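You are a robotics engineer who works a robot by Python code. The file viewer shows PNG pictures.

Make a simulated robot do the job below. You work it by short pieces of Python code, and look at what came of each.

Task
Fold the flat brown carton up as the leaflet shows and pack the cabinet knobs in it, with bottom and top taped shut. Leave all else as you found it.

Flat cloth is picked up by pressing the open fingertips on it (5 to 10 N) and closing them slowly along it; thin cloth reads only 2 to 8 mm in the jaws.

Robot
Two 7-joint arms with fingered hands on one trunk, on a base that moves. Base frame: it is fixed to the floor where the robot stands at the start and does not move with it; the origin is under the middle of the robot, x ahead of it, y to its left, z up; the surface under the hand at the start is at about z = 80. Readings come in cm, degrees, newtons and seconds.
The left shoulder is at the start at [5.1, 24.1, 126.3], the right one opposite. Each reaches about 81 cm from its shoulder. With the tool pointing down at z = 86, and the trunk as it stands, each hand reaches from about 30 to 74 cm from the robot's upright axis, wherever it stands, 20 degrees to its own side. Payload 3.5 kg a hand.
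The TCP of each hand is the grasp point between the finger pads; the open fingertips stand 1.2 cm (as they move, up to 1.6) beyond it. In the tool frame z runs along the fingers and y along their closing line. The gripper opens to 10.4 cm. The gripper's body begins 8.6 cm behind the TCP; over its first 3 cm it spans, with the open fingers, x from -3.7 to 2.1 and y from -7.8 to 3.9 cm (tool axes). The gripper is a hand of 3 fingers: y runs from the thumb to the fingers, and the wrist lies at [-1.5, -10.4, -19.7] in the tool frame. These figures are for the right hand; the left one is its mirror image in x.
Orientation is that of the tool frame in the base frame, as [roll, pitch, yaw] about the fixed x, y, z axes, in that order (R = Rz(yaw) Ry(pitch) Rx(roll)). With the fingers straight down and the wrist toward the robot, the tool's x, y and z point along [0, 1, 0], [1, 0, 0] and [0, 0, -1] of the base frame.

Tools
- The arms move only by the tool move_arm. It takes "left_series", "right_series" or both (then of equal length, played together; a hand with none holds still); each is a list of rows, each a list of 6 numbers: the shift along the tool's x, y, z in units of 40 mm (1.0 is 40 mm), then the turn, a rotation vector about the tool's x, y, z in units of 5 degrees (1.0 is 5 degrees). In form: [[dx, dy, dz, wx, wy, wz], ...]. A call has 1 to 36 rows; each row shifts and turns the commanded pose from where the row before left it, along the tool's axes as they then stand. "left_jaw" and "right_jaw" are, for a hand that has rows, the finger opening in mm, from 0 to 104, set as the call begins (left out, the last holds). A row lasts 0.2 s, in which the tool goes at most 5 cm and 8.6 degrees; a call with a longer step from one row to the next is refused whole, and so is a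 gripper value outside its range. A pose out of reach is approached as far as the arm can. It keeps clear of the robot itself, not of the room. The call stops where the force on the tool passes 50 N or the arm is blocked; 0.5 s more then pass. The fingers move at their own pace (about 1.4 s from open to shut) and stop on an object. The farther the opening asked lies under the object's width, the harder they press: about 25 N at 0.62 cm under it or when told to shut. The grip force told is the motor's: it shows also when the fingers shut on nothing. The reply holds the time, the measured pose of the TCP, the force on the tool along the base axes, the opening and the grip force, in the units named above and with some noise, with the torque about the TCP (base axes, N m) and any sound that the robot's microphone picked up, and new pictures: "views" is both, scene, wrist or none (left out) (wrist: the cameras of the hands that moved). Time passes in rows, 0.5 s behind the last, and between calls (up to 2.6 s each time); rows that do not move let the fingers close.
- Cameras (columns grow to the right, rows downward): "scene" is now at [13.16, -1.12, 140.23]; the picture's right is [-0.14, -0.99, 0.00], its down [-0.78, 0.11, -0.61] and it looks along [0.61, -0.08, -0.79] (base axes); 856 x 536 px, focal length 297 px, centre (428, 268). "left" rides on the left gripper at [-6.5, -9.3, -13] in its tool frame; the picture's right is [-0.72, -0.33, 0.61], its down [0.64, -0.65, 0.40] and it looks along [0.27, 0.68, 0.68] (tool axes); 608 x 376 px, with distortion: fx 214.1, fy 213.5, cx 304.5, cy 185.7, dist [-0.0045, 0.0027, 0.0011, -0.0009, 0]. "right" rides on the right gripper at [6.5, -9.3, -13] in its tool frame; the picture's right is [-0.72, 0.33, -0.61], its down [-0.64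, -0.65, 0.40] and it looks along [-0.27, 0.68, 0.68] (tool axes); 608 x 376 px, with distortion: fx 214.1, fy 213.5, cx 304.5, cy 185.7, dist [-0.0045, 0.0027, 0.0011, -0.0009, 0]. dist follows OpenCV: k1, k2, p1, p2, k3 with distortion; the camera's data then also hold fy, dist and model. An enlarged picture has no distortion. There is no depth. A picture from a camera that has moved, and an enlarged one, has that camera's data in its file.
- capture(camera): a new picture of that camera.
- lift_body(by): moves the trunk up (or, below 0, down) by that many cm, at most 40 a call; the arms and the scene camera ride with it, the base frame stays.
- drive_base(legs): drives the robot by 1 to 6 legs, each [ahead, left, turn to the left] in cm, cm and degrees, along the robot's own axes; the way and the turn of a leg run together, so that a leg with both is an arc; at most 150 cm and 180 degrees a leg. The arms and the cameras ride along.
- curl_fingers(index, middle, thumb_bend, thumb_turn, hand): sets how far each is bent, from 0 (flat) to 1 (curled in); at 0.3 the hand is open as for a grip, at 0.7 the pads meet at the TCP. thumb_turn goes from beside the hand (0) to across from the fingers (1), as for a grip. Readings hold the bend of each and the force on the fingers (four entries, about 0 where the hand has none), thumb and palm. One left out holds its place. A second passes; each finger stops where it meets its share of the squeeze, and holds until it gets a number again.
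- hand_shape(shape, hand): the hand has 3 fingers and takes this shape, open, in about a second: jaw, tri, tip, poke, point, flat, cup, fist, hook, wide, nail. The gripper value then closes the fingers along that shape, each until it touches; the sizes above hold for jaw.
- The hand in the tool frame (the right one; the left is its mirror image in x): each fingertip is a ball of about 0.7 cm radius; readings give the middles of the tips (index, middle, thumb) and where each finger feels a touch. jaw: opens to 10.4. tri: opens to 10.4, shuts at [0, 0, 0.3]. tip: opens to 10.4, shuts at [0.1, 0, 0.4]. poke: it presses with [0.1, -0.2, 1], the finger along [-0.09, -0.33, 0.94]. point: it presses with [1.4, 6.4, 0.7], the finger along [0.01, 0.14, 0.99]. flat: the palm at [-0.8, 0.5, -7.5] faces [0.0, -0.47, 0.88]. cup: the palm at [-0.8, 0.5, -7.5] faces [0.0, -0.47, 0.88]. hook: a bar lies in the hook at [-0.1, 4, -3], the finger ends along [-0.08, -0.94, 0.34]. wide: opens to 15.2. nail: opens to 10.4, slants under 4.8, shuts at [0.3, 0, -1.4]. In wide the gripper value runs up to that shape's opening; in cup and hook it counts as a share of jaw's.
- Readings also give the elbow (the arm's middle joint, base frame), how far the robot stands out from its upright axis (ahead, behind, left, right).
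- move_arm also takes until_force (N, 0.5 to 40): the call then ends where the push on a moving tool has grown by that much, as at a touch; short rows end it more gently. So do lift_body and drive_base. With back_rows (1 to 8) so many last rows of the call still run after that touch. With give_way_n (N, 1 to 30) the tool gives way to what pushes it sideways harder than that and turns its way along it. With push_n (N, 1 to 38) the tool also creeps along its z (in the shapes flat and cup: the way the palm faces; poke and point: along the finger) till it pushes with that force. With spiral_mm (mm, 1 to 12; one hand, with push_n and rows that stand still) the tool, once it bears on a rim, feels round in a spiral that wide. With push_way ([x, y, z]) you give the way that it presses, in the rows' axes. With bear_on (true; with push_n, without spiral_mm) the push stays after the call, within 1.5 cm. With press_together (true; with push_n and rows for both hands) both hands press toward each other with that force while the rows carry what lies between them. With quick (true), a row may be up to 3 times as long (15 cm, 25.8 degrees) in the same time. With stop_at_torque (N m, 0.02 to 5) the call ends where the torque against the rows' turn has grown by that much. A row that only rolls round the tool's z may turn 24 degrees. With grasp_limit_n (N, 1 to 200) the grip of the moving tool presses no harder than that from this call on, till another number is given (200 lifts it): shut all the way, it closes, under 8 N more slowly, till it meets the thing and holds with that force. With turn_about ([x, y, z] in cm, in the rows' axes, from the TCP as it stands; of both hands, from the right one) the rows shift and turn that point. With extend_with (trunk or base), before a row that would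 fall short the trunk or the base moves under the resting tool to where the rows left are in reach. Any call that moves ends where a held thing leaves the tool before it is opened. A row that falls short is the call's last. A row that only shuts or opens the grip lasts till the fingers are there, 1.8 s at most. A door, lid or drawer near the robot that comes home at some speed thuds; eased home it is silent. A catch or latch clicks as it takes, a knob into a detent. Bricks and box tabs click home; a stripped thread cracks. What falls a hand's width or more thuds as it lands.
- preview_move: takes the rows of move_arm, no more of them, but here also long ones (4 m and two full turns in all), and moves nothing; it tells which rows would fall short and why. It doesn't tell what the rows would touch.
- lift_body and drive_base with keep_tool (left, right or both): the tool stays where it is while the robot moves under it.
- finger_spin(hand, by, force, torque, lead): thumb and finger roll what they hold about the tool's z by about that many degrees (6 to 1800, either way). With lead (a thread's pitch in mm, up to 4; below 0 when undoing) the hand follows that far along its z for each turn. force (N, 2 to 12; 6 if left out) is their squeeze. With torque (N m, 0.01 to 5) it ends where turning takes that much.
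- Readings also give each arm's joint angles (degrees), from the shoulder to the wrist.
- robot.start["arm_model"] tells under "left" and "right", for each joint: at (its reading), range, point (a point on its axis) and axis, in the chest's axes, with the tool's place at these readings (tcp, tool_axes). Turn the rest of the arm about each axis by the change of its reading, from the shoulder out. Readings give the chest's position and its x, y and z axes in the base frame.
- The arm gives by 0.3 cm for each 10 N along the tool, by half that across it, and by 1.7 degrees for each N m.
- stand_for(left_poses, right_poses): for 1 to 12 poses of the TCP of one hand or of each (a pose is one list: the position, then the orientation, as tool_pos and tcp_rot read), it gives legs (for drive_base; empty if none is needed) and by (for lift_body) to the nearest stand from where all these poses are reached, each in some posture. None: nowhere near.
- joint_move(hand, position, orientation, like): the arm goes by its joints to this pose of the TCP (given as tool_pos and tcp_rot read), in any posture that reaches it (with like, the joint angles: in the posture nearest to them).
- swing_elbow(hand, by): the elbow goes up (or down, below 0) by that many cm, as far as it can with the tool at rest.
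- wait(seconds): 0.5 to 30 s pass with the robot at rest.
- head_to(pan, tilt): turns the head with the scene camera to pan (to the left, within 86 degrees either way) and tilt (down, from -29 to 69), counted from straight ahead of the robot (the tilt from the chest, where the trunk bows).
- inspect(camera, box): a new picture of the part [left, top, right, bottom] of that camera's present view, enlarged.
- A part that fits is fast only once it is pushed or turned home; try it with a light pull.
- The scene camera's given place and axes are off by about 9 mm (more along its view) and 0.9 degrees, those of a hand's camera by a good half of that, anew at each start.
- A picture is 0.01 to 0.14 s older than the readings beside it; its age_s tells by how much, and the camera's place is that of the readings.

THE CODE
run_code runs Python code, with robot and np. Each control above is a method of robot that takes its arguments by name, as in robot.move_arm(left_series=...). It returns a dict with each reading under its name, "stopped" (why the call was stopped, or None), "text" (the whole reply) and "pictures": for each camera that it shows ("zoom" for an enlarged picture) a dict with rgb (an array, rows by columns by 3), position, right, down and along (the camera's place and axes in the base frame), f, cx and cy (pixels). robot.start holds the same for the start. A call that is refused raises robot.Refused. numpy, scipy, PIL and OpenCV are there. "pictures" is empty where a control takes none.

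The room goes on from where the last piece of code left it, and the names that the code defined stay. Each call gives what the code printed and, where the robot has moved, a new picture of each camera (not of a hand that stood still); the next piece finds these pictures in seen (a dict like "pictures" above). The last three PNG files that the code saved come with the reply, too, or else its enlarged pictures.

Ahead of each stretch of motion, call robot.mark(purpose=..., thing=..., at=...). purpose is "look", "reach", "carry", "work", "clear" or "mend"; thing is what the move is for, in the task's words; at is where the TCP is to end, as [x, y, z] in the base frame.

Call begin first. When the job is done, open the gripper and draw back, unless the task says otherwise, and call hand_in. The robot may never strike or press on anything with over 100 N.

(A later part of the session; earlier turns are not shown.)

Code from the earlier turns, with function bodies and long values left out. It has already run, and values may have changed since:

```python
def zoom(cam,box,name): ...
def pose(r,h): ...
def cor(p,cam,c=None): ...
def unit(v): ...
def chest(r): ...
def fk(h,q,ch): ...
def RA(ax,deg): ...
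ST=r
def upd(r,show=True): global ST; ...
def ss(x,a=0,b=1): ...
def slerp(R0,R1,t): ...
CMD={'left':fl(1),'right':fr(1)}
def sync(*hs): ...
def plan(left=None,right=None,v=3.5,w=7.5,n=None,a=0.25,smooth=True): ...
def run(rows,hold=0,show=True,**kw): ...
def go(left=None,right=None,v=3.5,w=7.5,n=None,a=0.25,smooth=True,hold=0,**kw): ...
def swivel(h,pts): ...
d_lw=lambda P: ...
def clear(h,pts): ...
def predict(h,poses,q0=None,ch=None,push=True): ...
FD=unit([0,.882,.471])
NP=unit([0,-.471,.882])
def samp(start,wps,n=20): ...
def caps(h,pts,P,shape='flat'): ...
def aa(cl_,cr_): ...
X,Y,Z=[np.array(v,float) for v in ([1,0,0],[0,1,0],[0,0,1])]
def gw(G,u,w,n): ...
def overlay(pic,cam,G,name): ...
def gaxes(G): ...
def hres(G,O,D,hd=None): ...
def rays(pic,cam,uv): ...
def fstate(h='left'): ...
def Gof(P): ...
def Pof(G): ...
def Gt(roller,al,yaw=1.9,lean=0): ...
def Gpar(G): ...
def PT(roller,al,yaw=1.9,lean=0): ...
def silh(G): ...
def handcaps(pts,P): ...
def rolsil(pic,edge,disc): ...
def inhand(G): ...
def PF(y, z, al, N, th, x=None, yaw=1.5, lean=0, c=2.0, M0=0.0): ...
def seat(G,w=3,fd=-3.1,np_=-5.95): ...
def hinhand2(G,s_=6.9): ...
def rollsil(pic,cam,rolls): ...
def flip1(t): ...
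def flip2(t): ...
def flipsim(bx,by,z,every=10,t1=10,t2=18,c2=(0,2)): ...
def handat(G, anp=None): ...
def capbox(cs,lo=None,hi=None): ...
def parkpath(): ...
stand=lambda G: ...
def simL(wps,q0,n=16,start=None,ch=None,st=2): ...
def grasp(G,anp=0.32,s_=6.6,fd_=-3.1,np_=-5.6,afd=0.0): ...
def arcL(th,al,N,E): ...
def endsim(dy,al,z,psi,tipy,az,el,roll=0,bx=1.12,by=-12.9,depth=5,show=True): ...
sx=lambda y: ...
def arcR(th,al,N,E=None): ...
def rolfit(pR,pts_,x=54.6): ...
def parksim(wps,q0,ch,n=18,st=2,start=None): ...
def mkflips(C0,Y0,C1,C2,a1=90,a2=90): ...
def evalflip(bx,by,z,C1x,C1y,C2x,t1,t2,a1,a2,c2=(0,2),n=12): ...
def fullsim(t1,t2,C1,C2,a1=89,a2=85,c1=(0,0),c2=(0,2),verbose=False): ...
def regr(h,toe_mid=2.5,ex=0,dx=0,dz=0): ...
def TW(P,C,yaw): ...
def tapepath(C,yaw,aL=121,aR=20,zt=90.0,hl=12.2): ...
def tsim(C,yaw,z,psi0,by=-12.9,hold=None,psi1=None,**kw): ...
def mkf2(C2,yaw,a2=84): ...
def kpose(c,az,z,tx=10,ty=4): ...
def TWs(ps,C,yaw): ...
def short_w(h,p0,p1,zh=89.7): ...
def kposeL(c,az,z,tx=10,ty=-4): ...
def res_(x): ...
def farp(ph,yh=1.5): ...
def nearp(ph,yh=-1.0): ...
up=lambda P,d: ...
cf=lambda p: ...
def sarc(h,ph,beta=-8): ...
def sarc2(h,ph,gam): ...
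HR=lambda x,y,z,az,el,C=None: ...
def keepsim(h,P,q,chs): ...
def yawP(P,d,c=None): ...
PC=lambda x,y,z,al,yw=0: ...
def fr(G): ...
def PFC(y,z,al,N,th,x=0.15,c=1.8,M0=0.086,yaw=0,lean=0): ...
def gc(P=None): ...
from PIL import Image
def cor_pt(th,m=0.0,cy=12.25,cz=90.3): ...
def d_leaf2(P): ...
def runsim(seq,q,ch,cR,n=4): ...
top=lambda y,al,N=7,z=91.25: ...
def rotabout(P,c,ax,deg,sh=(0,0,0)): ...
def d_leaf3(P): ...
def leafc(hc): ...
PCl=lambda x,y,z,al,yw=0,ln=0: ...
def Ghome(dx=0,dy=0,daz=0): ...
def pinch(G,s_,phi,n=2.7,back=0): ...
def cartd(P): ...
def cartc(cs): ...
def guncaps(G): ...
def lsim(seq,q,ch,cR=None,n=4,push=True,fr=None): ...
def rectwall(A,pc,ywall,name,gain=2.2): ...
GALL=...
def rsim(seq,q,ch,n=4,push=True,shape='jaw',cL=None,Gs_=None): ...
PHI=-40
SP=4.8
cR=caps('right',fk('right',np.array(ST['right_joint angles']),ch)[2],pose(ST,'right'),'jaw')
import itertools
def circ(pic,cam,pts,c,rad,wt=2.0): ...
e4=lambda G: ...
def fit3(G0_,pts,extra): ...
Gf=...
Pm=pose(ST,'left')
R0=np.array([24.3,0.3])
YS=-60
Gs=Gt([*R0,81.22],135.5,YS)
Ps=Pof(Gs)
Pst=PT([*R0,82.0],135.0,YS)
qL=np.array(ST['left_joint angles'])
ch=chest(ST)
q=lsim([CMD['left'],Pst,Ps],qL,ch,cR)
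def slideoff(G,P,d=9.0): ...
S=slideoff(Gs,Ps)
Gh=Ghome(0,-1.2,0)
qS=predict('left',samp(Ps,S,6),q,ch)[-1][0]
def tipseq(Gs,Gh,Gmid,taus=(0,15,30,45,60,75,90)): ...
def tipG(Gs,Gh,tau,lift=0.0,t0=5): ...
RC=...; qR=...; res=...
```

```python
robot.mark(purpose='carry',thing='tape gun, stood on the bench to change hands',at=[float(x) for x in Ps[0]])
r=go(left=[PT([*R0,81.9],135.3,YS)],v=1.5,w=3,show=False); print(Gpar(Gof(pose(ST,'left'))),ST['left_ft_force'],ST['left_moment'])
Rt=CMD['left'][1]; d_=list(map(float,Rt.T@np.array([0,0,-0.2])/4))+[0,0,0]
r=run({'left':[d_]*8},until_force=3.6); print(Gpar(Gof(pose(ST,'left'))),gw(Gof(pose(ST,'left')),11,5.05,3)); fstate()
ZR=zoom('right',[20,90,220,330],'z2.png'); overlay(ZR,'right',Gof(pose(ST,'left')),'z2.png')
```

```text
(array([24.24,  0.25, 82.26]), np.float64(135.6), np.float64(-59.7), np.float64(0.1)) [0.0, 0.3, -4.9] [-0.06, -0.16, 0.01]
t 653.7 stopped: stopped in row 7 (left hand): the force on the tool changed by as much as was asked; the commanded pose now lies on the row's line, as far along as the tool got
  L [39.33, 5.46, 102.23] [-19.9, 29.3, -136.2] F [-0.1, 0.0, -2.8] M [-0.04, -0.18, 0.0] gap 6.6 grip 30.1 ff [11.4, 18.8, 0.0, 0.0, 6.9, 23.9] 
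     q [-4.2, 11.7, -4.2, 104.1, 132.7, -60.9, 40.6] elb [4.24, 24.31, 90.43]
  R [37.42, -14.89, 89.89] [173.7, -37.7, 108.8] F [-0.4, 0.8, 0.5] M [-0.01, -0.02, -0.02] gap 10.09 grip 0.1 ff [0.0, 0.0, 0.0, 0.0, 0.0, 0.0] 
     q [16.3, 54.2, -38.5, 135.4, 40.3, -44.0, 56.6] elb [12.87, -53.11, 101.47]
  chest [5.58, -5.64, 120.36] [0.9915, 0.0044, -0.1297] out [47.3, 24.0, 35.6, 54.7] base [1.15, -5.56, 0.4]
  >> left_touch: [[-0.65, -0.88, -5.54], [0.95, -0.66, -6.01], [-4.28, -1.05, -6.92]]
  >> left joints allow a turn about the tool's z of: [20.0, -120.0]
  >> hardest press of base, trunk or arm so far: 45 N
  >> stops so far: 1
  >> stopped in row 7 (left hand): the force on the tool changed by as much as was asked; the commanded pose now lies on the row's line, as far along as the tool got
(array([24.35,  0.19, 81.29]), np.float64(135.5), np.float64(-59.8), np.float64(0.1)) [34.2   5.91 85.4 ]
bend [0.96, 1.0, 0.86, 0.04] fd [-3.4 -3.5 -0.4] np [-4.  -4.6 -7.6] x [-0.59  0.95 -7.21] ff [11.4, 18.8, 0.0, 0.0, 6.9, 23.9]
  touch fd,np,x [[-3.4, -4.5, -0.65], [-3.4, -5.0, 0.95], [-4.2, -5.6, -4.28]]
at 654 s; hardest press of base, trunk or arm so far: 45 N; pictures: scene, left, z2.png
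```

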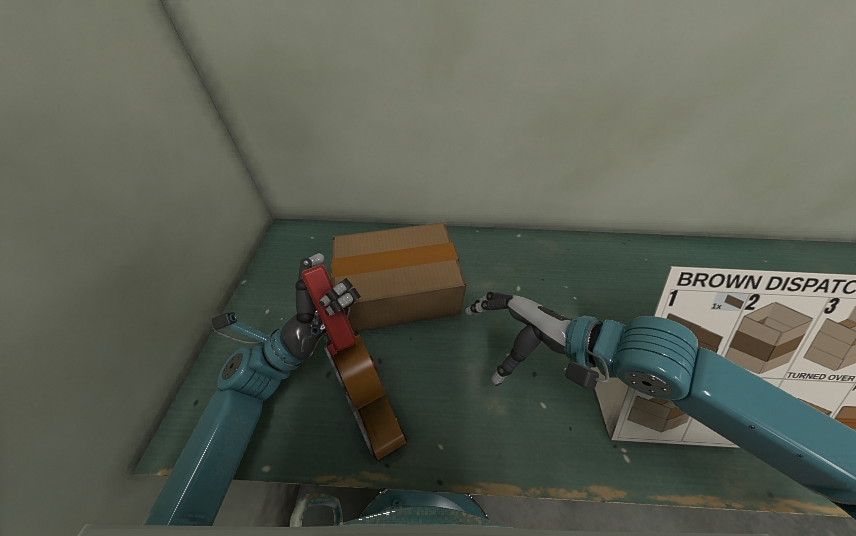

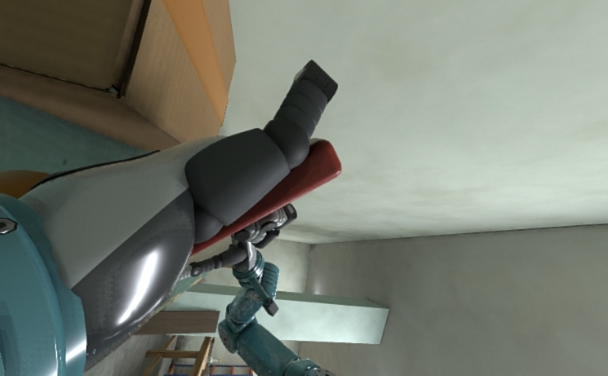

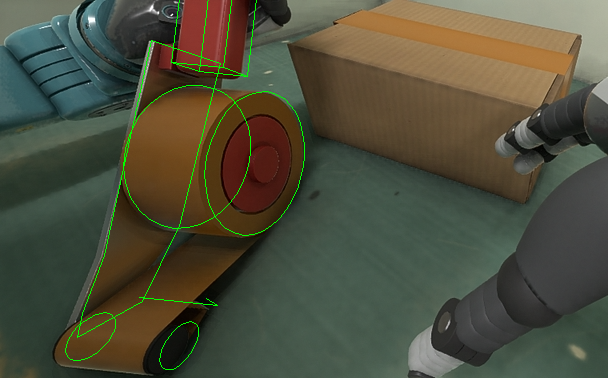

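```python
Rt=CMD['left'][1]; d_=list(map(float,Rt.T@np.array([0,0,-0.1])/4))+[0,0,0]
r=run({'left':[d_]*2+[[0]*6]*3}); print(Gpar(Gof(pose(ST,'left'))),gw(Gof(pose(ST,'left')),11,5.05,3)); fstate()
ZR=zoom('right',[10,100,210,360],'z2.png'); ZS=zoom('scene',[290,250,420,470],'z1.png')
```

```text
t 654.7 stopped: None
  L [39.2, 5.44, 102.17] [-20.0, 29.5, -136.4] F [1.6, 0.3, 1.8] M [0.17, -0.27, -0.07] gap 6.6 grip 29.9 ff [11.2, 19.0, 0.1, 0.1, 7.0, 21.1] 
     q [-4.2, 11.8, -4.3, 104.1, 132.6, -60.9, 40.4] elb [4.24, 24.31, 90.43]
  R [37.41, -14.9, 89.88] [173.7, -37.7, 108.8] F [0.1, -0.6, 0.5] M [0.0, -0.04, 0.02] gap 10.09 grip 0.0 ff [0.1, 0.0, 0.0, 0.1, 0.1, 0.2] 
     q [16.3, 54.2, -38.5, 135.4, 40.3, -43.9, 56.6] elb [12.87, -53.11, 101.47]
  chest [5.57, -5.64, 120.37] [0.9916, 0.0044, -0.1295] out [47.3, 24.0, 35.6, 54.7] base [1.16, -5.56, 0.4]
  >> left_mean force: [1.4, 0.73, 1.48]
  >> left_touch: [[-0.7, -0.79, -5.49], [0.92, -0.69, -5.93], [-4.3, -0.99, -7.0]]
  >> right_mean force: [0.17, -0.33, -0.19]
  >> left joints allow a turn about the tool's z of: [20.0, -120.0]
  >> hardest press of base, trunk or arm so far: 45 N
  >> stops so far: 1
(array([24.24,  0.28, 81.19]), np.float64(135.3), np.float64(-60.0), np.float64(0.2)) [34.09  5.96 85.34]
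bend [0.96, 1.0, 0.86, 0.04] fd [-3.4 -3.5 -0.4] np [-4.  -4.6 -7.6] x [-0.59  0.95 -7.21] ff [11.2, 19.0, 0.1, 0.1, 7.0, 21.1]
  touch fd,np,x [[-3.3, -4.5, -0.7], [-3.4, -4.9, 0.92], [-4.2, -5.7, -4.3]]
at 655 s; hardest press of base, trunk or arm so far: 45 N; pictures: scene, z2.png, z1.png
```

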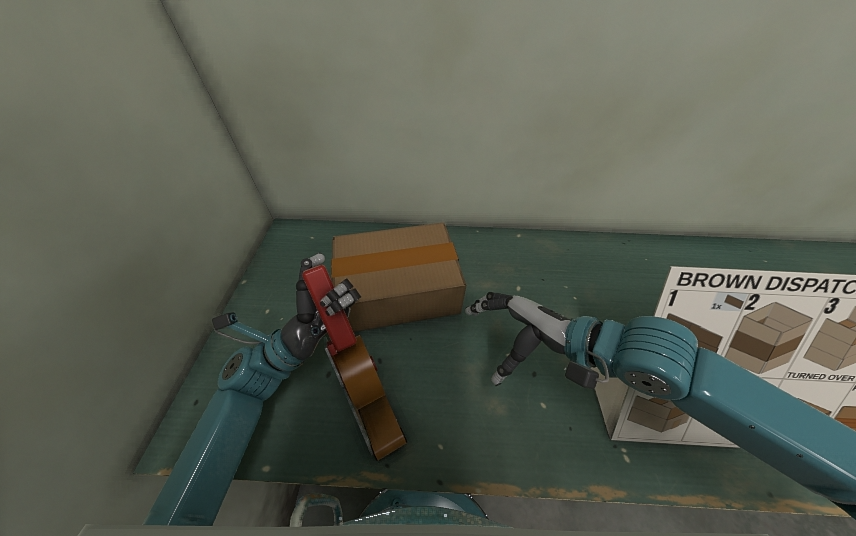

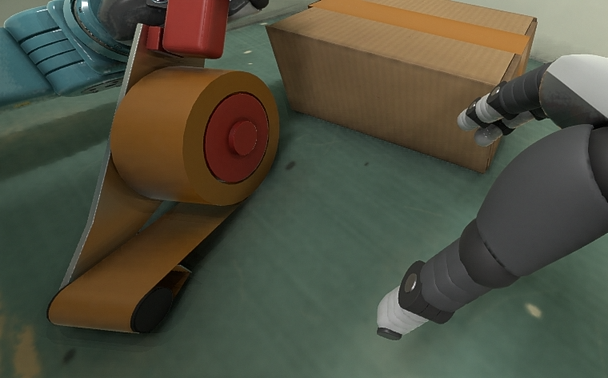

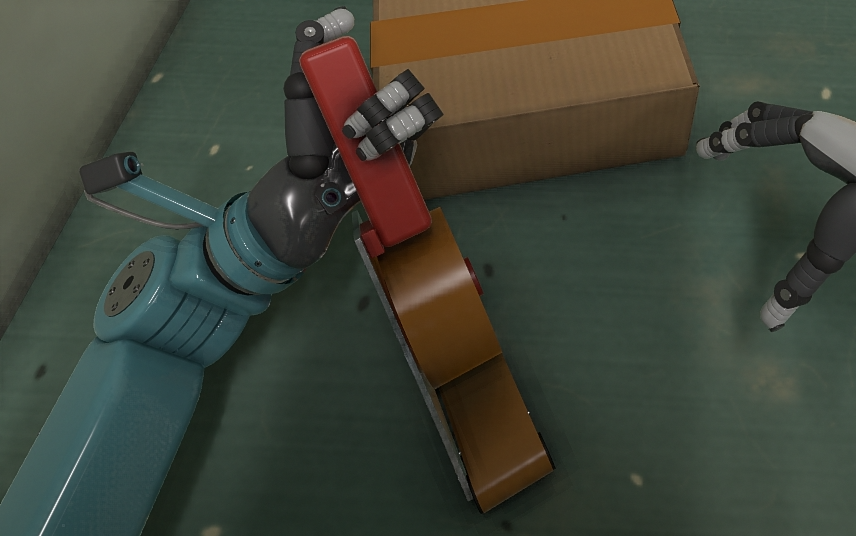

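```python
robot.mark(purpose='clear',thing='tape gun, standing',at=[float(x) for x in S[1][0]])
r=upd(robot.curl_fingers(index=0.64,middle=0.64,hand='left')); fstate()
if max(ST['left_bend'][:2])>0.7:
    r=upd(robot.curl_fingers(index=0.64,middle=0.64,hand='left')); fstate()
ZR=zoom('right',[10,40,210,360],'z2.png'); ZS=zoom('scene',[290,250,420,470],'z1.png')
```

```text
t 656.0 stopped: None
  L [39.02, 5.51, 101.97] [-19.5, 29.4, -136.0] F [-0.2, 0.2, -0.2] M [0.03, -0.01, -0.02] gap 7.14 grip 0.0 ff [0.0, 0.0, 0.0, 0.0, 0.1, 0.0] 
     q [-4.2, 11.5, -4.2, 103.5, 132.8, -61.4, 39.9] elb [4.22, 24.05, 90.53]
  R [37.4, -14.9, 89.89] [173.7, -37.7, 108.8] F [-0.4, 0.0, 0.1] M [-0.01, -0.02, -0.02] gap 10.09 grip 0.1 ff [0.0, 0.0, 0.1, 0.0, 0.0, 0.1] 
     q [16.3, 54.2, -38.5, 135.4, 40.3, -44.0, 56.6] elb [12.87, -53.11, 101.47]
  chest [5.56, -5.64, 120.37] [0.9916, 0.0044, -0.1295] out [47.3, 24.0, 35.4, 54.7] base [1.15, -5.56, 0.4]
  >> left_mean force: [0.5, 0.01, 0.34]
  >> right_mean force: [0.16, -0.02, 0.14]
  >> hardest press of base, trunk or arm so far: 45 N
  >> stops so far: 1
bend [0.84, 0.81, 0.8, 0.0] fd [-1.9 -1.1 -0.4] np [-2.2 -2.3 -7.6] x [-0.59  0.95 -7.16] ff [0.0, 0.0, 0.0, 0.0, 0.1, 0.0]
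t 657.3 stopped: None
  L [39.03, 5.5, 101.98] [-19.5, 29.4, -136.0] F [-0.5, 0.7, 0.1] M [-0.04, -0.01, 0.04] gap 7.95 grip 0.0 ff [0.0, 0.0, 0.1, 0.1, 0.1, 0.0] 
     q [-4.2, 11.5, -4.2, 103.6, 132.8, -61.4, 39.9] elb [4.18, 24.16, 90.43]
  R [37.41, -14.9, 89.89] [173.7, -37.7, 108.8] F [-0.5, -1.2, -0.3] M [0.01, 0.01, 0.02] gap 10.09 grip 0.1 ff [0.0, 0.0, 0.0, 0.1, 0.0, 0.0] 
     q [16.3, 54.2, -38.5, 135.4, 40.3, -44.0, 56.6] elb [12.87, -53.11, 101.47]
  chest [5.57, -5.64, 120.37] [0.9916, 0.0044, -0.1295] out [47.3, 24.0, 35.4, 54.7] base [1.15, -5.56, 0.4]
  >> left_mean force: [0.27, 0.0, -0.01]
  >> right_mean force: [0.01, -0.27, 0.06]
  >> hardest press of base, trunk or arm so far: 45 N
  >> stops so far: 1
bend [0.77, 0.72, 0.86, 0.03] fd [-0.5  0.5 -0.4] np [-0.8 -0.7 -7.6] x [-0.64  1.08 -7.19] ff [0.0, 0.0, 0.1, 0.1, 0.1, 0.0]
at 657 s; hardest press of base, trunk or arm so far: 45 N; pictures: scene, left, z2.png, z1.png
```

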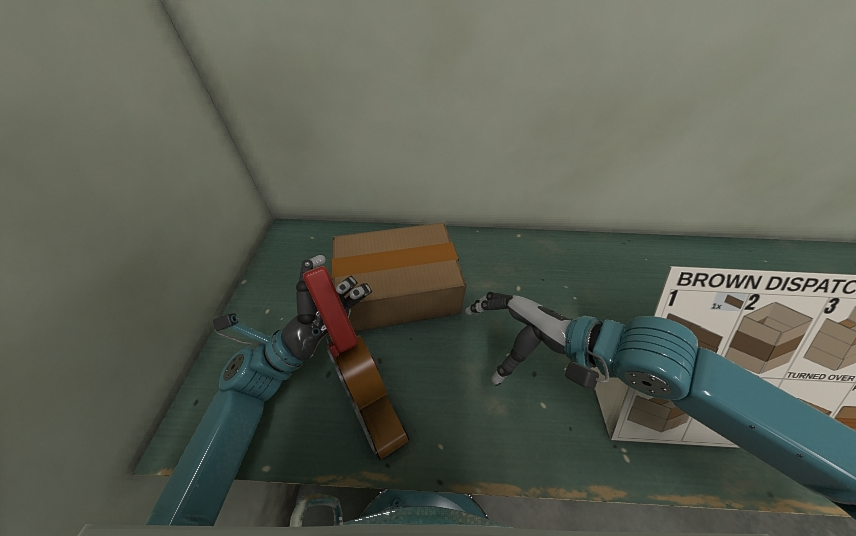

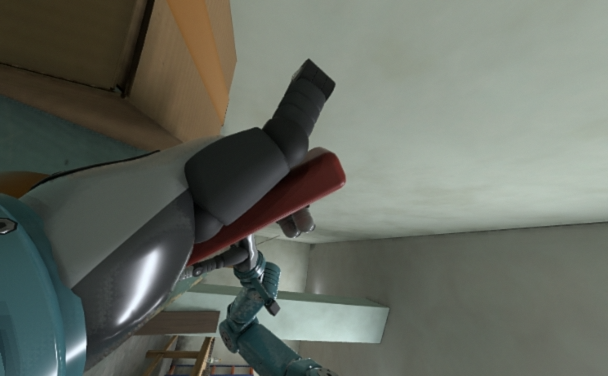

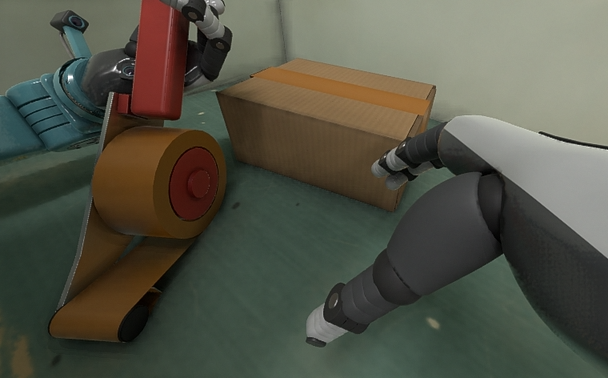

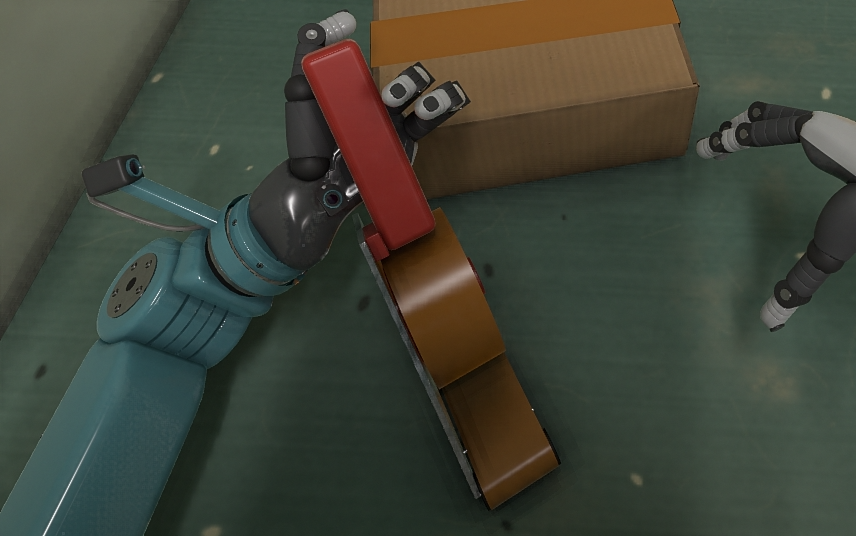

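```python
e1=circ(ZR,'right',[(186,126),(153,182),(181,238),(227,178),(165,145),(213,138),(160,220),(210,215)],(11,5.05,5.5),5.4)
e2=circ(ZR,'right',[(118,335),(127,343),(148,312),(139,305)],(0,0,5.7),1.22)
e3=rolsil(ZS,((495,510),(559,465)),[])
OS,DS=rays(ZS,'scene',[(302,64),(322,110),(345,165),(365,205),(385,243),(358,46),(378,90),(402,148),(420,190),(435,222)])
Gst=fit3(Gs,[(ZR,'right',(107,93),(18.11,.34,0)),(ZS,'scene',(357,243),(18.11,.34,0))],lambda G:np.r_[e1(G),e2(G),e3(G),hres(G,OS,DS)*2,np.array(stand(G))*2])
print(Gpar(Gst),np.round(e1(Gst),2),np.round(e2(Gst),2),np.round(e3(Gst),2),np.round(hres(Gst,OS,DS),2)); inhand(Gst)
overlay(ZS,'scene',Gst,'z1.png'); overlay(ZR,'right',Gst,'z2.png')
sync('left'); P0=CMD['left']; S=slideoff(Gst,P0,9.5); Ppark=(S[1][0]+np.array([-8,7,9]),RA(Z,20)@P0[1]); Pm_=(S[1][0]+np.array([0.5,2,3.5]),RA(Z,4)@P0[1])
qq=np.array(ST['left_joint angles']); ch=chest(ST); hcap=[guncaps(Gst)[3]]
ps=samp(P0,S,5)+samp(S[1],[Pm_,Ppark],8)
for w,x in zip(ps,predict('left',ps,qq,ch)):
    pts=x[3]; hc=handcaps(pts,w)[:9]
    print(np.round(w[0],1),np.round(x[0]).astype(int),'psi',round(swivel('left',pts)),'elb',np.round(pts[3]),'wr',np.round(pts[5]),'lw %.1f'%clear('left',pts)['lwall'],cartc(hc),'cam-wall %.1f'%d_lw(hc[5][2]),'h %.1f %s'%aa(hc,hcap)[:2])
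```

```text
(array([24.13, -0.06, 81.22]), np.float64(135.1), np.float64(-59.3), np.float64(0.1)) [ 0.7  -0.1  -0.04  0.09  0.35 -0.24 -0.36 -1.22] [ 0.1   0.19 -0.03  0.03] [ 0.36 -0.31] [-0.1  -0.09 -0.   -0.1  -0.11 -0.06 -0.   -0.04 -0.04  0.23]
2 [-4.21 -6.83  4.42] 6.4 [-3.32 -5.41  0.35] 12 [-2.19 -3.6  -4.82] a [ 0.2   0.32 -0.92] b [ 0.03 -0.95 -0.32] n [ 0.98 -0.03  0.2 ]
[ 40.5   6.  103. ] [ -2  13  -4 103 134 -60  41] psi 18 elb [ 6. 25. 91.] wr [33. 22. 89.] lw 8.6 (3.9, 'hand') cam-wall 14.8 h -2.7 hand
[ 41.7   6.6 104.3] [  1  14  -4 103 134 -59  44] psi 19 elb [ 7. 25. 91.] wr [35. 23. 90.] lw 8.0 (4.0, 'hand') cam-wall 14.2 h -2.7 hand
[ 42.9   7.2 105.7] [  3  15  -4 104 134 -57  46] psi 20 elb [ 8. 26. 91.] wr [36. 23. 92.] lw 7.4 (4.5, 'hand') cam-wall 13.5 h -2.6 hand
[ 43.9   7.8 107.2] [  5  16  -4 104 134 -56  49] psi 21 elb [ 9. 27. 91.] wr [37. 24. 93.] lw 6.7 (5.6, 'hand') cam-wall 12.8 h -2.7 hand
[ 44.6   8.6 109. ] [  7  18  -3 106 134 -54  52] psi 23 elb [10. 27. 91.] wr [38. 25. 95.] lw 5.8 (7.2, 'hand') cam-wall 12.0 h -2.5 hand
[ 45.    9.6 110.9] [  7  19  -2 109 134 -51  55] psi 24 elb [10. 28. 92.] wr [37. 25. 97.] lw 5.1 (9.3, 'hand') cam-wall 11.1 h -1.1 hand
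[ 45.1  10.6 112.5] [  7  20  -1 112 133 -48  57] psi 25 elb [10. 29. 92.] wr [37. 26. 99.] lw 4.3 (11.1, 'hand') cam-wall 10.3 h 0.5 hand
[ 44.9  11.5 113.7] [  5  21   1 115 132 -44  59] psi 26 elb [ 9. 29. 92.] wr [ 36.  27. 100.] lw 3.8 (12.6, 'hand') cam-wall 9.6 h 1.9 hand
[ 44.1  12.4 114.9] [  3  22   3 119 132 -41  60] psi 27 elb [ 8. 30. 92.] wr [ 35.  27. 101.] lw 3.3 (14.2, 'hand') cam-wall 9.0 h 3.2 hand
[ 42.9  13.2 115.9] [  0  23   5 124 131 -38  61] psi 29 elb [ 7. 31. 92.] wr [ 33.  27. 102.] lw 2.8 (15.8, 'hand') cam-wall 8.5 h 4.7 hand
[ 41.2  14.1 116.8] [ -5  24   8 129 131 -35  62] psi 31 elb [ 4. 31. 93.] wr [ 30.  28. 103.] lw 2.5 (17.4, 'hand') cam-wall 8.1 h 6.1 palm
[ 39.1  14.8 117.5] [-10  23  11 135 131 -33  62] psi 32 elb [ 2. 31. 93.] wr [ 28.  28. 104.] lw 2.6 (19.0, 'hand') cam-wall 7.8 h 7.4 palm
[ 36.6  15.6 118. ] [-17  22  16 140 131 -32  62] psi 34 elb [-1. 30. 94.] wr [ 25.  28. 104.] lw 3.5 (20.4, 'palm') cam-wall 7.6 h 8.9 palm
at 657 s; hardest press of base, trunk or arm so far: 45 N; pictures: z1.png, z2.png
```

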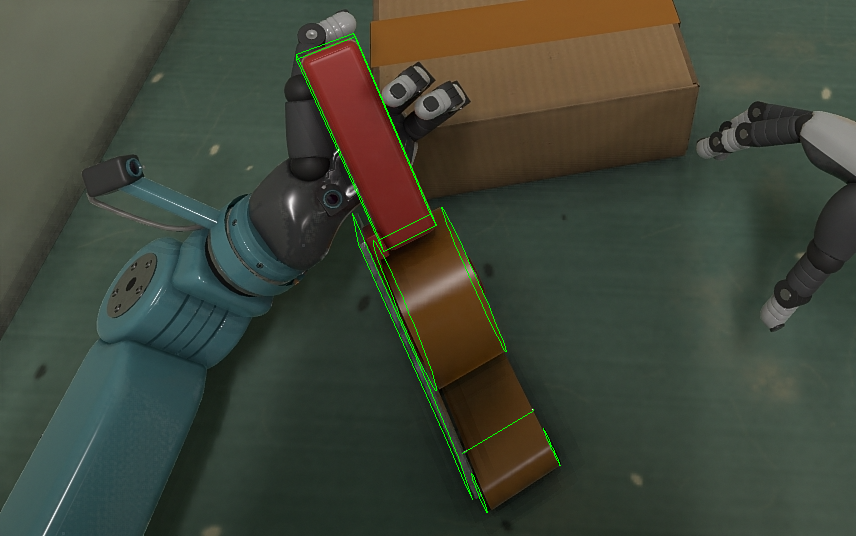

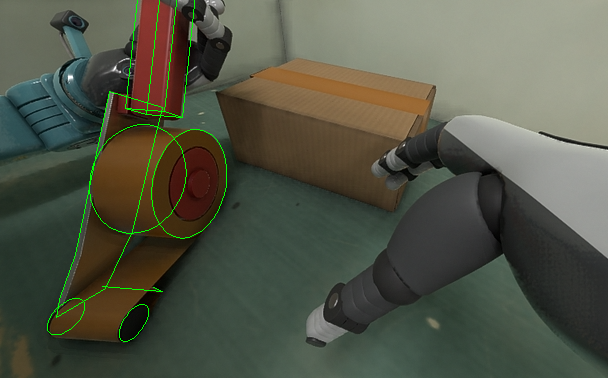

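```python
a_,b_,n_=gaxes(Gst); off=P0[1]@(-0.45*np.array(NP)+0.15*np.array(FD))
S=[(P0[0]+off+a_*0.9,P0[1]),(P0[0]+off+a_*9.8,P0[1])]
robot.mark(purpose='clear',thing='tape gun, standing',at=[float(x) for x in S[1][0]])
r=go(left=S,v=1.8,w=3,smooth=False)
if r['stopped']:
    sync('left'); r=go(left=[S[1]],v=1.8,w=3,smooth=False)
fstate()
ZS=zoom('scene',[290,250,420,470],'z1.png'); overlay(ZS,'scene',Gst,'z1.png')
```

```text
t 659.2 stopped: None
  L [45.11, 8.76, 109.0] [-19.6, 29.5, -136.0] F [0.1, 0.4, 0.0] M [0.0, 0.0, -0.01] gap 8.49 grip 0.0 ff [0.0, 0.0, 0.0, 0.0, 0.1, 0.1] 
     q [7.5, 17.2, -2.4, 105.1, 133.1, -55.0, 53.0] elb [10.27, 27.21, 91.25]
  R [37.4, -14.9, 89.89] [173.7, -37.7, 108.8] F [-0.1, 0.3, -0.5] M [-0.04, 0.01, 0.0] gap 10.09 grip 0.0 ff [0.0, 0.1, 0.1, 0.0, 0.0, 0.0] 
     q [16.3, 54.2, -38.5, 135.4, 40.3, -44.0, 56.6] elb [12.87, -53.11, 101.47]
  chest [5.56, -5.64, 120.37] [0.9916, 0.0044, -0.1295] out [53.1, 24.0, 38.7, 54.7] base [1.15, -5.56, 0.4]
  >> left joints allow a turn about the tool's z of: [30.0, -110.0]
  >> hardest press of base, trunk or arm so far: 45 N
  >> stops so far: 1
bend [0.64, 0.64, 0.88, 0.04] fd [ 1.6  1.5 -0.4] np [-0.4 -0.3 -7.6] x [-0.71  1.13 -7.19] ff [0.0, 0.0, 0.0, 0.0, 0.1, 0.1]
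at 659 s; hardest press of base, trunk or arm so far: 45 N; pictures: scene, left, z1.png
```

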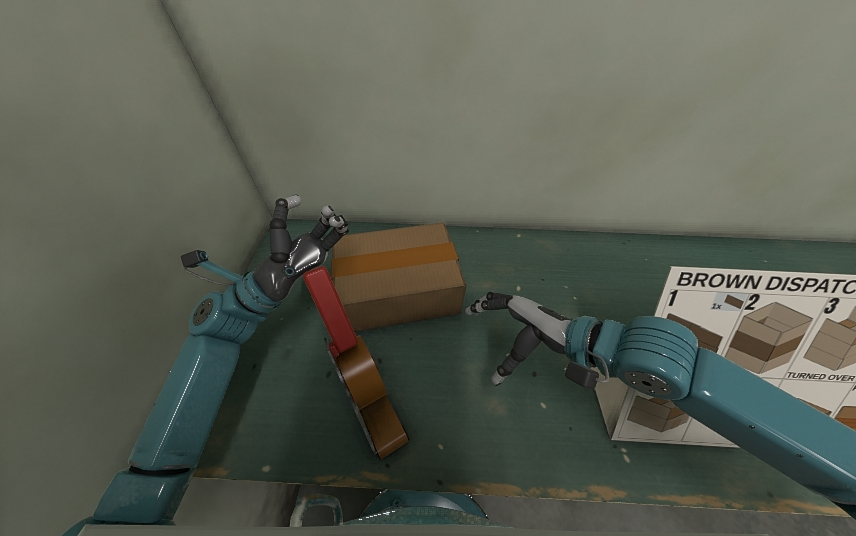

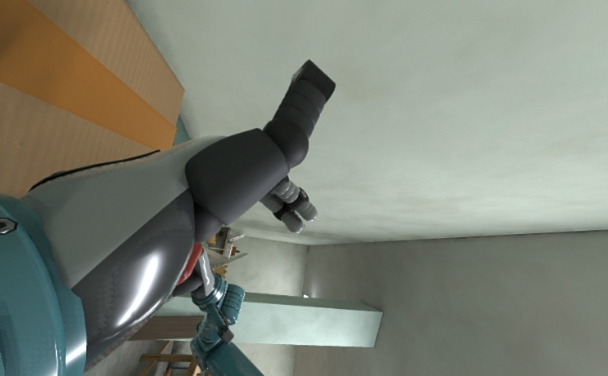

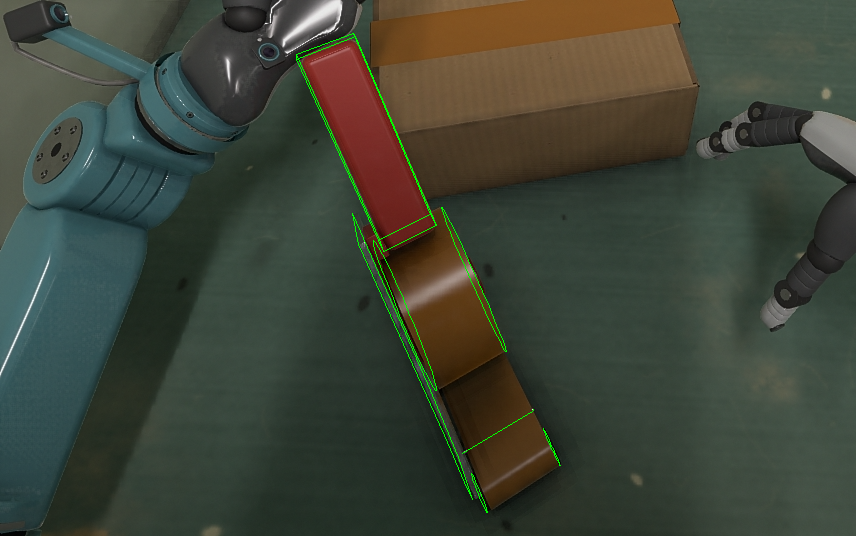

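```python
ZT=zoom('left',[0,0,110,70],'z1.png')
sync(); P0=CMD['left']; ch=chest(ST)
Ppark=(P0[0]+np.array([-7,7,9]),RA(Z,20)@P0[1]); Pm_=(P0[0]+np.array([0.8,2.2,3.2]),RA(Z,3)@P0[1])
P2=pinch(Gst,SP,PHI); a_,b_,n_=gaxes(Gst); Ppre=(P2[0]+n_*6.0+a_*1.0,P2[1])
Pr1=((CMD['right'][0]+Ppre[0])/2+[-2,0,2],slerp(CMD['right'][1],P2[1],0.55))
rows,out=plan(left=[Pm_,Ppark],right=[Pr1,Ppre],v=3.0,w=6.5)
prL=predict('left',out['left']); prR=predict('right',out['right'])
for i,(PL,xl,PR_,xr) in enumerate(zip(out['left'],prL,out['right'],prR)):
    hc=caps('right',xr[3],PR_,'jaw')
    print(i,'L lw %.1f'%clear('left',xl[3])['lwall'],np.round(xl[3][3]),'| R',np.round(PR_[0],1),np.round(xr[0]).astype(int),'elb',np.round(xr[3][3]),'wr',np.round(xr[3][5]),'leaf',leafc(hc),'bench %.1f'%clear('right',xr[3])['bench'],cartc(hc),'gun %.1f %s %s'%aa(hc,guncaps(Gst)))
```

```text
0 L lw 6.0 [11. 27. 91.] | R [ 37.4 -14.7  90. ] [ 16  54 -38 135  41 -44  57] elb [ 13. -53. 102.] wr [ 30. -31. 104.] leaf (5.5, 'wr') bench 15.5 (4.5, 'fing2') gun 14.6 thumb roller
1 L lw 5.8 [11. 27. 91.] | R [ 37.4 -14.3  90.4] [ 17  54 -38 135  43 -43  58] elb [ 13. -53. 101.] wr [ 30. -31. 104.] leaf (5.3, 'wr') bench 15.3 (4.5, 'fing2') gun 14.5 thumb roller
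2 L lw 5.5 [11. 28. 91.] | R [ 37.4 -13.5  91. ] [ 17  53 -38 134  47 -43  59] elb [ 13. -53. 101.] wr [ 30. -31. 104.] leaf (5.0, 'wr') bench 15.0 (4.3, 'fing2') gun 14.3 thumb roller
3 L lw 5.1 [11. 28. 92.] | R [ 37.4 -12.6  91.7] [ 18  52 -38 133  51 -43  61] elb [ 14. -52. 101.] wr [ 31. -30. 104.] leaf (4.7, 'wr') bench 14.5 (4.2, 'fing2') gun 14.2 thumb roller
4 L lw 4.7 [11. 29. 92.] | R [ 37.4 -11.5  92.5] [ 18  50 -38 131  55 -42  63] elb [ 14. -52. 100.] wr [ 32. -30. 103.] leaf (4.5, 'wr') bench 13.9 (4.1, 'fing2') gun 13.5 thumb roll
5 L lw 4.4 [11. 29. 92.] | R [ 37.5 -10.5  93.1] [ 19  48 -38 130  58 -41  65] elb [ 14. -51. 100.] wr [ 32. -30. 103.] leaf (4.3, 'wr') bench 13.2 (4.0, 'fing2') gun 12.7 thumb roll
6 L lw 4.1 [10. 29. 92.] | R [37.5 -9.4 93.7] [ 18  46 -38 129  61 -40  67] elb [ 14. -50.  99.] wr [ 32. -29. 103.] leaf (4.3, 'fore') bench 12.5 (3.9, 'fing2') gun 12.0 thumb roll
7 L lw 3.8 [10. 29. 92.] | R [37.5 -8.2 94.2] [ 18  44 -38 127  64 -39  69] elb [ 14. -49.  98.] wr [ 33. -29. 102.] leaf (4.1, 'fore') bench 11.7 (3.9, 'fing2') gun 11.5 thumb roll
8 L lw 3.6 [ 9. 30. 92.] | R [37.6 -7.1 94.7] [ 18  42 -38 126  66 -38  70] elb [ 14. -48.  97.] wr [ 33. -28. 101.] leaf (4.1, 'fore') bench 11.0 (3.8, 'fing') gun 10.5 fing2 roll
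9 L lw 3.3 [ 9. 30. 92.] | R [37.6 -5.9 95. ] [ 17  39 -38 124  68 -37  72] elb [ 14. -47.  96.] wr [ 33. -27. 100.] leaf (4.3, 'fore') bench 10.2 (3.5, 'fing') gun 9.5 fing2 roll
10 L lw 3.1 [ 8. 30. 92.] | R [37.8 -4.7 95.2] [ 16  37 -38 122  70 -35  73] elb [ 14. -46.  95.] wr [ 33. -26.  99.] leaf (4.4, 'fore') bench 9.4 (3.2, 'fing') gun 8.5 fing2 roll
11 L lw 2.9 [ 7. 30. 92.] | R [38.1 -3.5 95.5] [ 16  34 -39 120  73 -34  74] elb [ 14. -45.  95.] wr [ 33. -25.  98.] leaf (4.6, 'fore') bench 8.6 (2.8, 'fing') gun 7.7 fing2 roll
12 L lw 2.7 [ 6. 31. 92.] | R [38.6 -2.2 95.7] [ 15  31 -39 117  75 -32  75] elb [ 14. -43.  94.] wr [ 33. -24.  97.] leaf (4.9, 'fore') bench 7.9 (2.2, 'fing') gun 6.8 fing2 roll
13 L lw 2.6 [ 5. 31. 93.] | R [39.3 -1.  95.8] [ 15  27 -40 115  78 -31  76] elb [ 14. -42.  93.] wr [ 34. -23.  96.] leaf (5.3, 'fore') bench 7.1 (1.6, 'fing') gun 6.2 fing2 roll
14 L lw 2.6 [ 4. 31. 93.] | R [40.   0.4 96. ] [ 15  24 -40 111  81 -30  76] elb [ 14. -40.  92.] wr [ 34. -21.  95.] leaf (5.5, 'elb') bench 6.5 (0.8, 'fing') gun 5.8 fing2 roll
15 L lw 2.7 [ 2. 31. 93.] | R [40.7  1.6 96.1] [ 15  21 -41 108  84 -28  76] elb [ 14. -39.  92.] wr [ 34. -20.  94.] leaf (5.0, 'elb') bench 5.9 (0.1, 'fing') gun 5.5 fing2 handle
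16 L lw 2.9 [ 1. 31. 93.] | R [41.4  2.6 96.1] [ 15  18 -41 106  86 -27  75] elb [ 14. -37.  91.] wr [ 34. -18.  93.] leaf (4.6, 'elb') bench 5.6 (-0.5, 'fing') gun 5.3 fing2 handle
17 L lw 3.1 [ 1. 31. 93.] | R [41.8  3.2 96.1] [ 15  16 -41 104  88 -27  74] elb [ 14. -36.  91.] wr [ 35. -18.  93.] leaf (4.3, 'elb') bench 5.4 (-0.8, 'fing') gun 5.3 fing2 handle
18 L lw 3.2 [ 0. 30. 93.] | R [41.9  3.5 96.1] [ 15  15 -41 103  89 -27  74] elb [ 14. -36.  91.] wr [ 35. -17.  92.] leaf (4.2, 'elb') bench 5.3 (-1.0, 'fing') gun 5.3 fing2 handle
at 659 s; hardest press of base, trunk or arm so far: 45 N; pictures: z1.png
```

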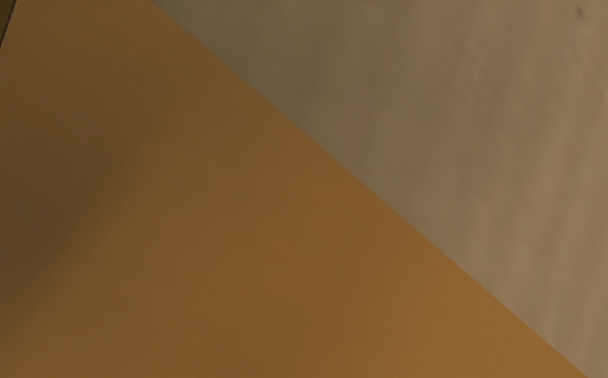

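```python
def rcaps(pts,P,op=5.2):
    p_,R_=P; T=lambda v:p_+R_@np.array(v,float); c=caps('right',pts,P,'jaw')[:7]; h=op/2+0.7
    for x in (0.7,-1.1): c+=[('fing',T([x,2.5,-7.5]),T([x,h+1.5,-4.0]),1.1),('fing2',T([x,h+1.5,-4.0]),T([x,h,.3]),0.9)]
    return c+[('thumb',T([0,-4,-8]),T([0,-h-1.3,-3.8]),1.2),('thumb2',T([0,-h-1.3,-3.8]),T([0,-h,.2]),0.9)]
Ppre=(P2[0]+n_*5.5-a_*2.2,P2[1]); Pr1=((CMD['right'][0]+Ppre[0])/2+[-1.5,0,1.5],slerp(CMD['right'][1],P2[1],0.55))
rows,out=plan(left=[Pm_,Ppark],right=[Pr1,Ppre],v=3.0,w=6.5)
ps=out['right']+samp(Ppre,[P2],4); prR=predict('right',ps)
for i,(PR_,xr) in enumerate(zip(ps,prR)):
    if i%2 and i<17: continue
    hc=rcaps(xr[3],PR_)
    print(i,np.round(PR_[0],1),np.round(xr[0]).astype(int),'elb',np.round(xr[3][3]),'wr',np.round(xr[3][5]),'leaf',leafc(hc),'bench %.1f'%clear('right',xr[3])['bench'],cartc(hc),'gun %.1f %s %s'%aa(hc,guncaps(Gst)),'roll %.1f %s'%aa(hc,guncaps(Gst)[4:])[:2])
```

```text
0 [ 37.4 -14.7  90. ] [ 16  54 -38 135  41 -43  57] elb [ 13. -53. 102.] wr [ 30. -31. 104.] leaf (5.5, 'wr') bench 15.5 (7.4, 'fing') gun 15.6 thumb2 roller roll 16.0 thumb2
2 [ 37.3 -13.6  90.7] [ 17  53 -38 134  46 -42  59] elb [ 13. -53. 101.] wr [ 30. -31. 103.] leaf (4.9, 'wr') bench 15.0 (6.9, 'fing') gun 15.0 thumb2 roll roll 15.0 thumb2
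4 [ 37.2 -11.7  91.7] [ 17  50 -38 131  54 -40  62] elb [ 14. -52. 100.] wr [ 31. -30. 103.] leaf (4.2, 'wr') bench 14.0 (6.2, 'fing') gun 13.2 thumb2 roll roll 13.2 thumb2
6 [37.1 -9.6 92.5] [ 17  47 -38 128  61 -38  65] elb [ 14. -50.  99.] wr [ 32. -29. 101.] leaf (3.9, 'wr') bench 12.7 (5.8, 'fing') gun 11.5 thumb2 roll roll 11.5 thumb2
8 [37.1 -7.4 93.1] [ 16  43 -39 124  67 -35  67] elb [ 13. -49.  97.] wr [ 32. -28.  99.] leaf (3.8, 'fore') bench 11.2 (5.4, 'fing') gun 9.9 thumb2 roll roll 9.9 thumb2
10 [37.2 -5.1 93.4] [ 15  38 -40 120  73 -32  69] elb [ 13. -47.  96.] wr [ 32. -27.  97.] leaf (4.2, 'fore') bench 9.8 (4.9, 'fing') gun 8.0 fing2 roll roll 8.0 fing2
12 [37.7 -2.7 93.5] [ 14  32 -41 116  80 -29  69] elb [ 13. -44.  94.] wr [ 32. -24.  95.] leaf (4.6, 'fore') bench 8.4 (4.2, 'fing') gun 5.7 fing2 roll roll 5.7 fing2
14 [38.6 -0.2 93.7] [ 13  26 -42 110  87 -27  67] elb [ 12. -41.  92.] wr [ 33. -22.  93.] leaf (5.6, 'elb') bench 6.3 (3.3, 'fing') gun 3.9 fing2 roll roll 3.9 fing2
16 [39.5  2.  93.7] [ 12  20 -42 105  94 -25  65] elb [ 12. -38.  91.] wr [ 33. -19.  91.] leaf (4.5, 'elb') bench 4.5 (2.5, 'fing') gun 2.6 fing2 roll roll 2.6 fing2
17 [39.8  2.6 93.7] [ 11  18 -42 103  96 -25  64] elb [ 12. -37.  91.] wr [ 33. -18.  90.] leaf (4.2, 'elb') bench 4.0 (2.3, 'fing') gun 2.5 fing2 roll roll 2.5 fing2
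18 [39.9  2.8 93.7] [ 11  17 -41 103  96 -25  64] elb [ 12. -37.  91.] wr [ 33. -18.  90.] leaf (4.1, 'elb') bench 3.8 (2.2, 'fing') gun 2.5 fing2 roll roll 2.5 fing2
19 [39.5  4.2 94.1] [ 12  16 -44 103  93 -23  67] elb [ 12. -36.  91.] wr [ 32. -17.  90.] leaf (4.0, 'elb') bench 4.2 (2.3, 'fing') gun 2.1 fing2 roll roll 2.1 fing2
20 [39.1  5.5 94.6] [ 13  15 -46 103  89 -21  71] elb [ 12. -36.  91.] wr [ 32. -15.  91.] leaf (4.0, 'elb') bench 4.7 (2.5, 'fing') gun 1.3 fing2 handle roll 1.8 fing2
21 [38.7  6.9 95. ] [ 13  14 -48 103  84 -20  76] elb [ 13. -35.  91.] wr [ 31. -14.  91.] leaf (4.0, 'elb') bench 5.1 (2.6, 'fing') gun 0.8 fing2 handle roll 1.3 fing
22 [38.3  8.3 95.4] [ 14  12 -49 103  78 -19  80] elb [ 13. -34.  91.] wr [ 31. -13.  92.] leaf (4.0, 'elb') bench 5.2 (2.8, 'fing') gun 0.3 hand roll roll 0.3 hand
at 659 s; hardest press of base, trunk or arm so far: 45 N; pictures: none, as the robot has not moved
```

```python
robot.mark(purpose='reach',thing='tape gun handle',at=[float(x) for x in P2[0]])
r=run(rows,right_jaw=52)
print('lw',clear('left',fk('left',np.array(ST['left_joint angles']),chest(ST))[2])['lwall'],ST['right_fingertips'])
ZS=zoom('scene',[290,250,460,470],'z1.png'); overlay(ZS,'scene',Gst,'z1.png')
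ZR=robot.capture(camera='right')['pictures']['right']; overlay(ZR,'right',Gst,'z2.png')
```

```text
t 663.3 stopped: None
  L [38.01, 15.6, 117.83] [-19.8, 29.3, -116.6] F [-0.4, -0.1, 0.8] M [0.0, 0.0, -0.01] gap 8.49 grip 0.0 ff [0.0, 0.0, 0.1, 0.1, 0.0, 0.0] 
     q [-13.2, 21.8, 15.0, 137.6, 128.7, -32.5, 64.6] elb [0.23, 30.26, 93.36]
  R [40.0, 2.66, 93.72] [-53.2, -35.4, -21.5] F [0.0, 0.3, 0.7] M [-0.01, 0.02, 0.01] gap 5.06 grip 0.0 ff [0.0, 0.0, 0.0, 0.0, 0.0, 0.0] 
     q [10.6, 16.4, -40.7, 102.7, 95.7, -26.1, 64.3] elb [11.24, -36.54, 90.87]
  chest [5.58, -5.64, 120.37] [0.9916, 0.0044, -0.1296] out [43.9, 24.0, 42.4, 37.6] base [1.15, -5.56, 0.4]
  >> left joints allow a turn about the tool's z of: [30.0, -130.0]
  >> right joints allow a turn about the tool's z of: [130.0, -30.0]
  >> hardest press of base, trunk or arm so far: 45 N
  >> stops so far: 1
lw 3.3612261620675143 [[0.62, 3.29, 0.39], [-1.12, 3.32, 0.47], [-0.01, -3.34, 0.29]]
at 663 s; hardest press of base, trunk or arm so far: 45 N; pictures: scene, right, left, z1.png, z2.png
```

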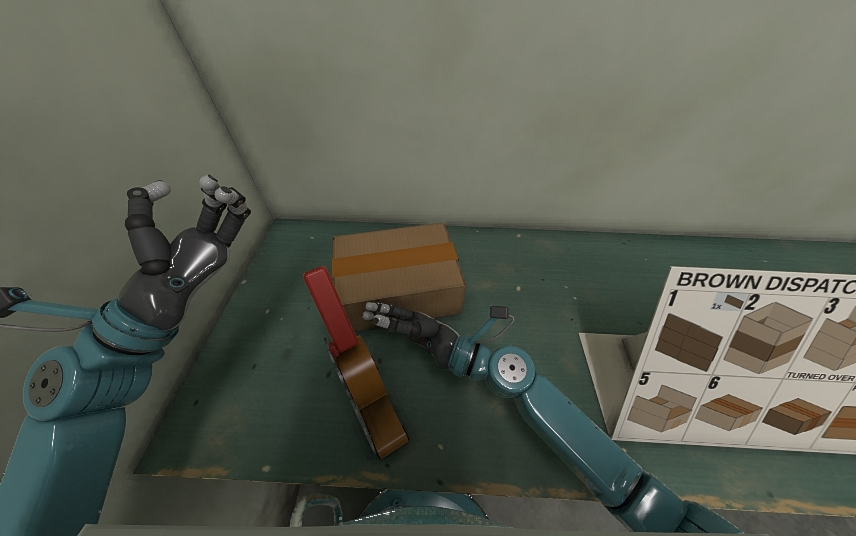

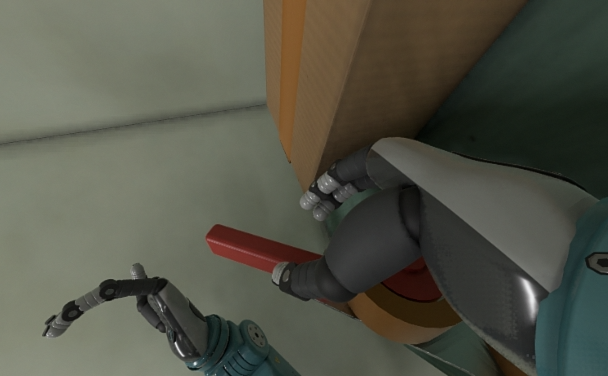

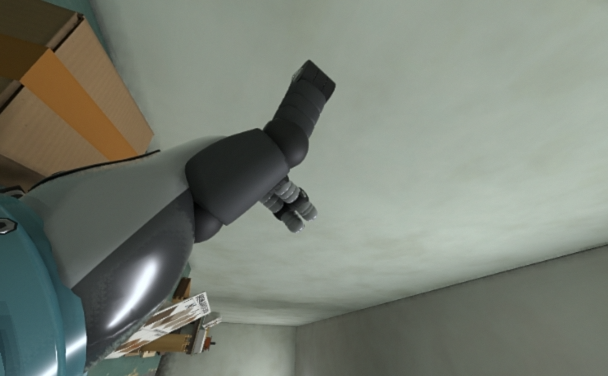

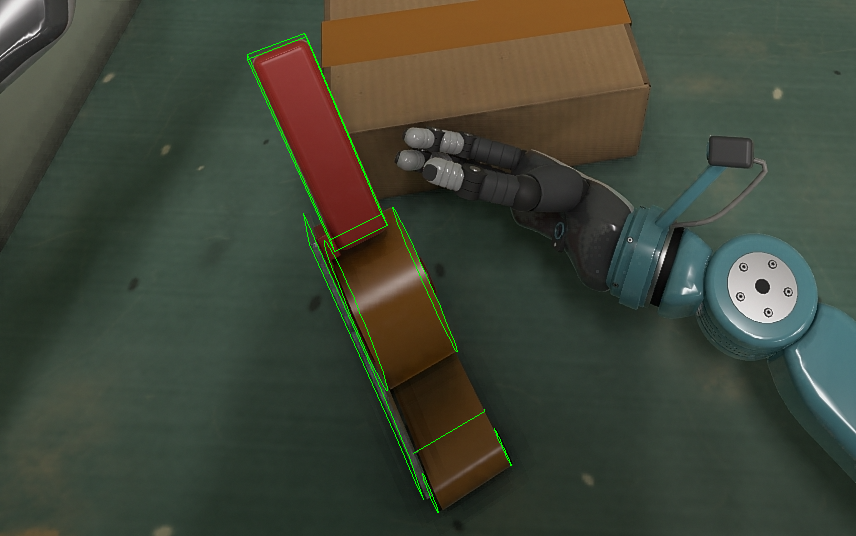

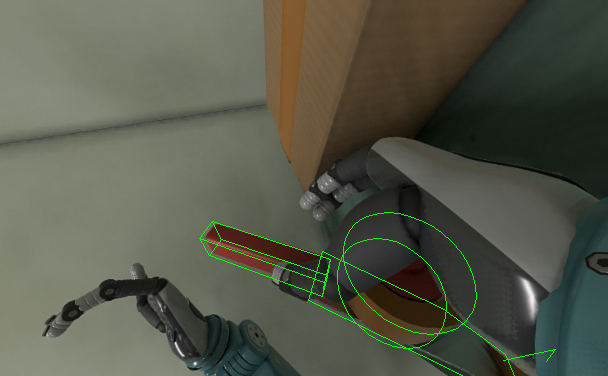

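```python
ZT=robot.inspect(camera='left',box=[0,0,130,110])['pictures']['zoom']; A=np.asarray(ZT['rgb']).astype(float)
Image.fromarray(np.clip(A*1.8,0,255).astype('uint8')).save('z1.png')
o=rectwall(A,cor(ZT,'left'),12.3,'z2.png',2.6)
ZR=zoom('right',[190,170,370,320],'z3.png'); overlay(ZR,'right',Gst,'z3.png')
```

```text
at 663 s; hardest press of base, trunk or arm so far: 45 N; pictures: z1.png, z2.png, z3.png
```

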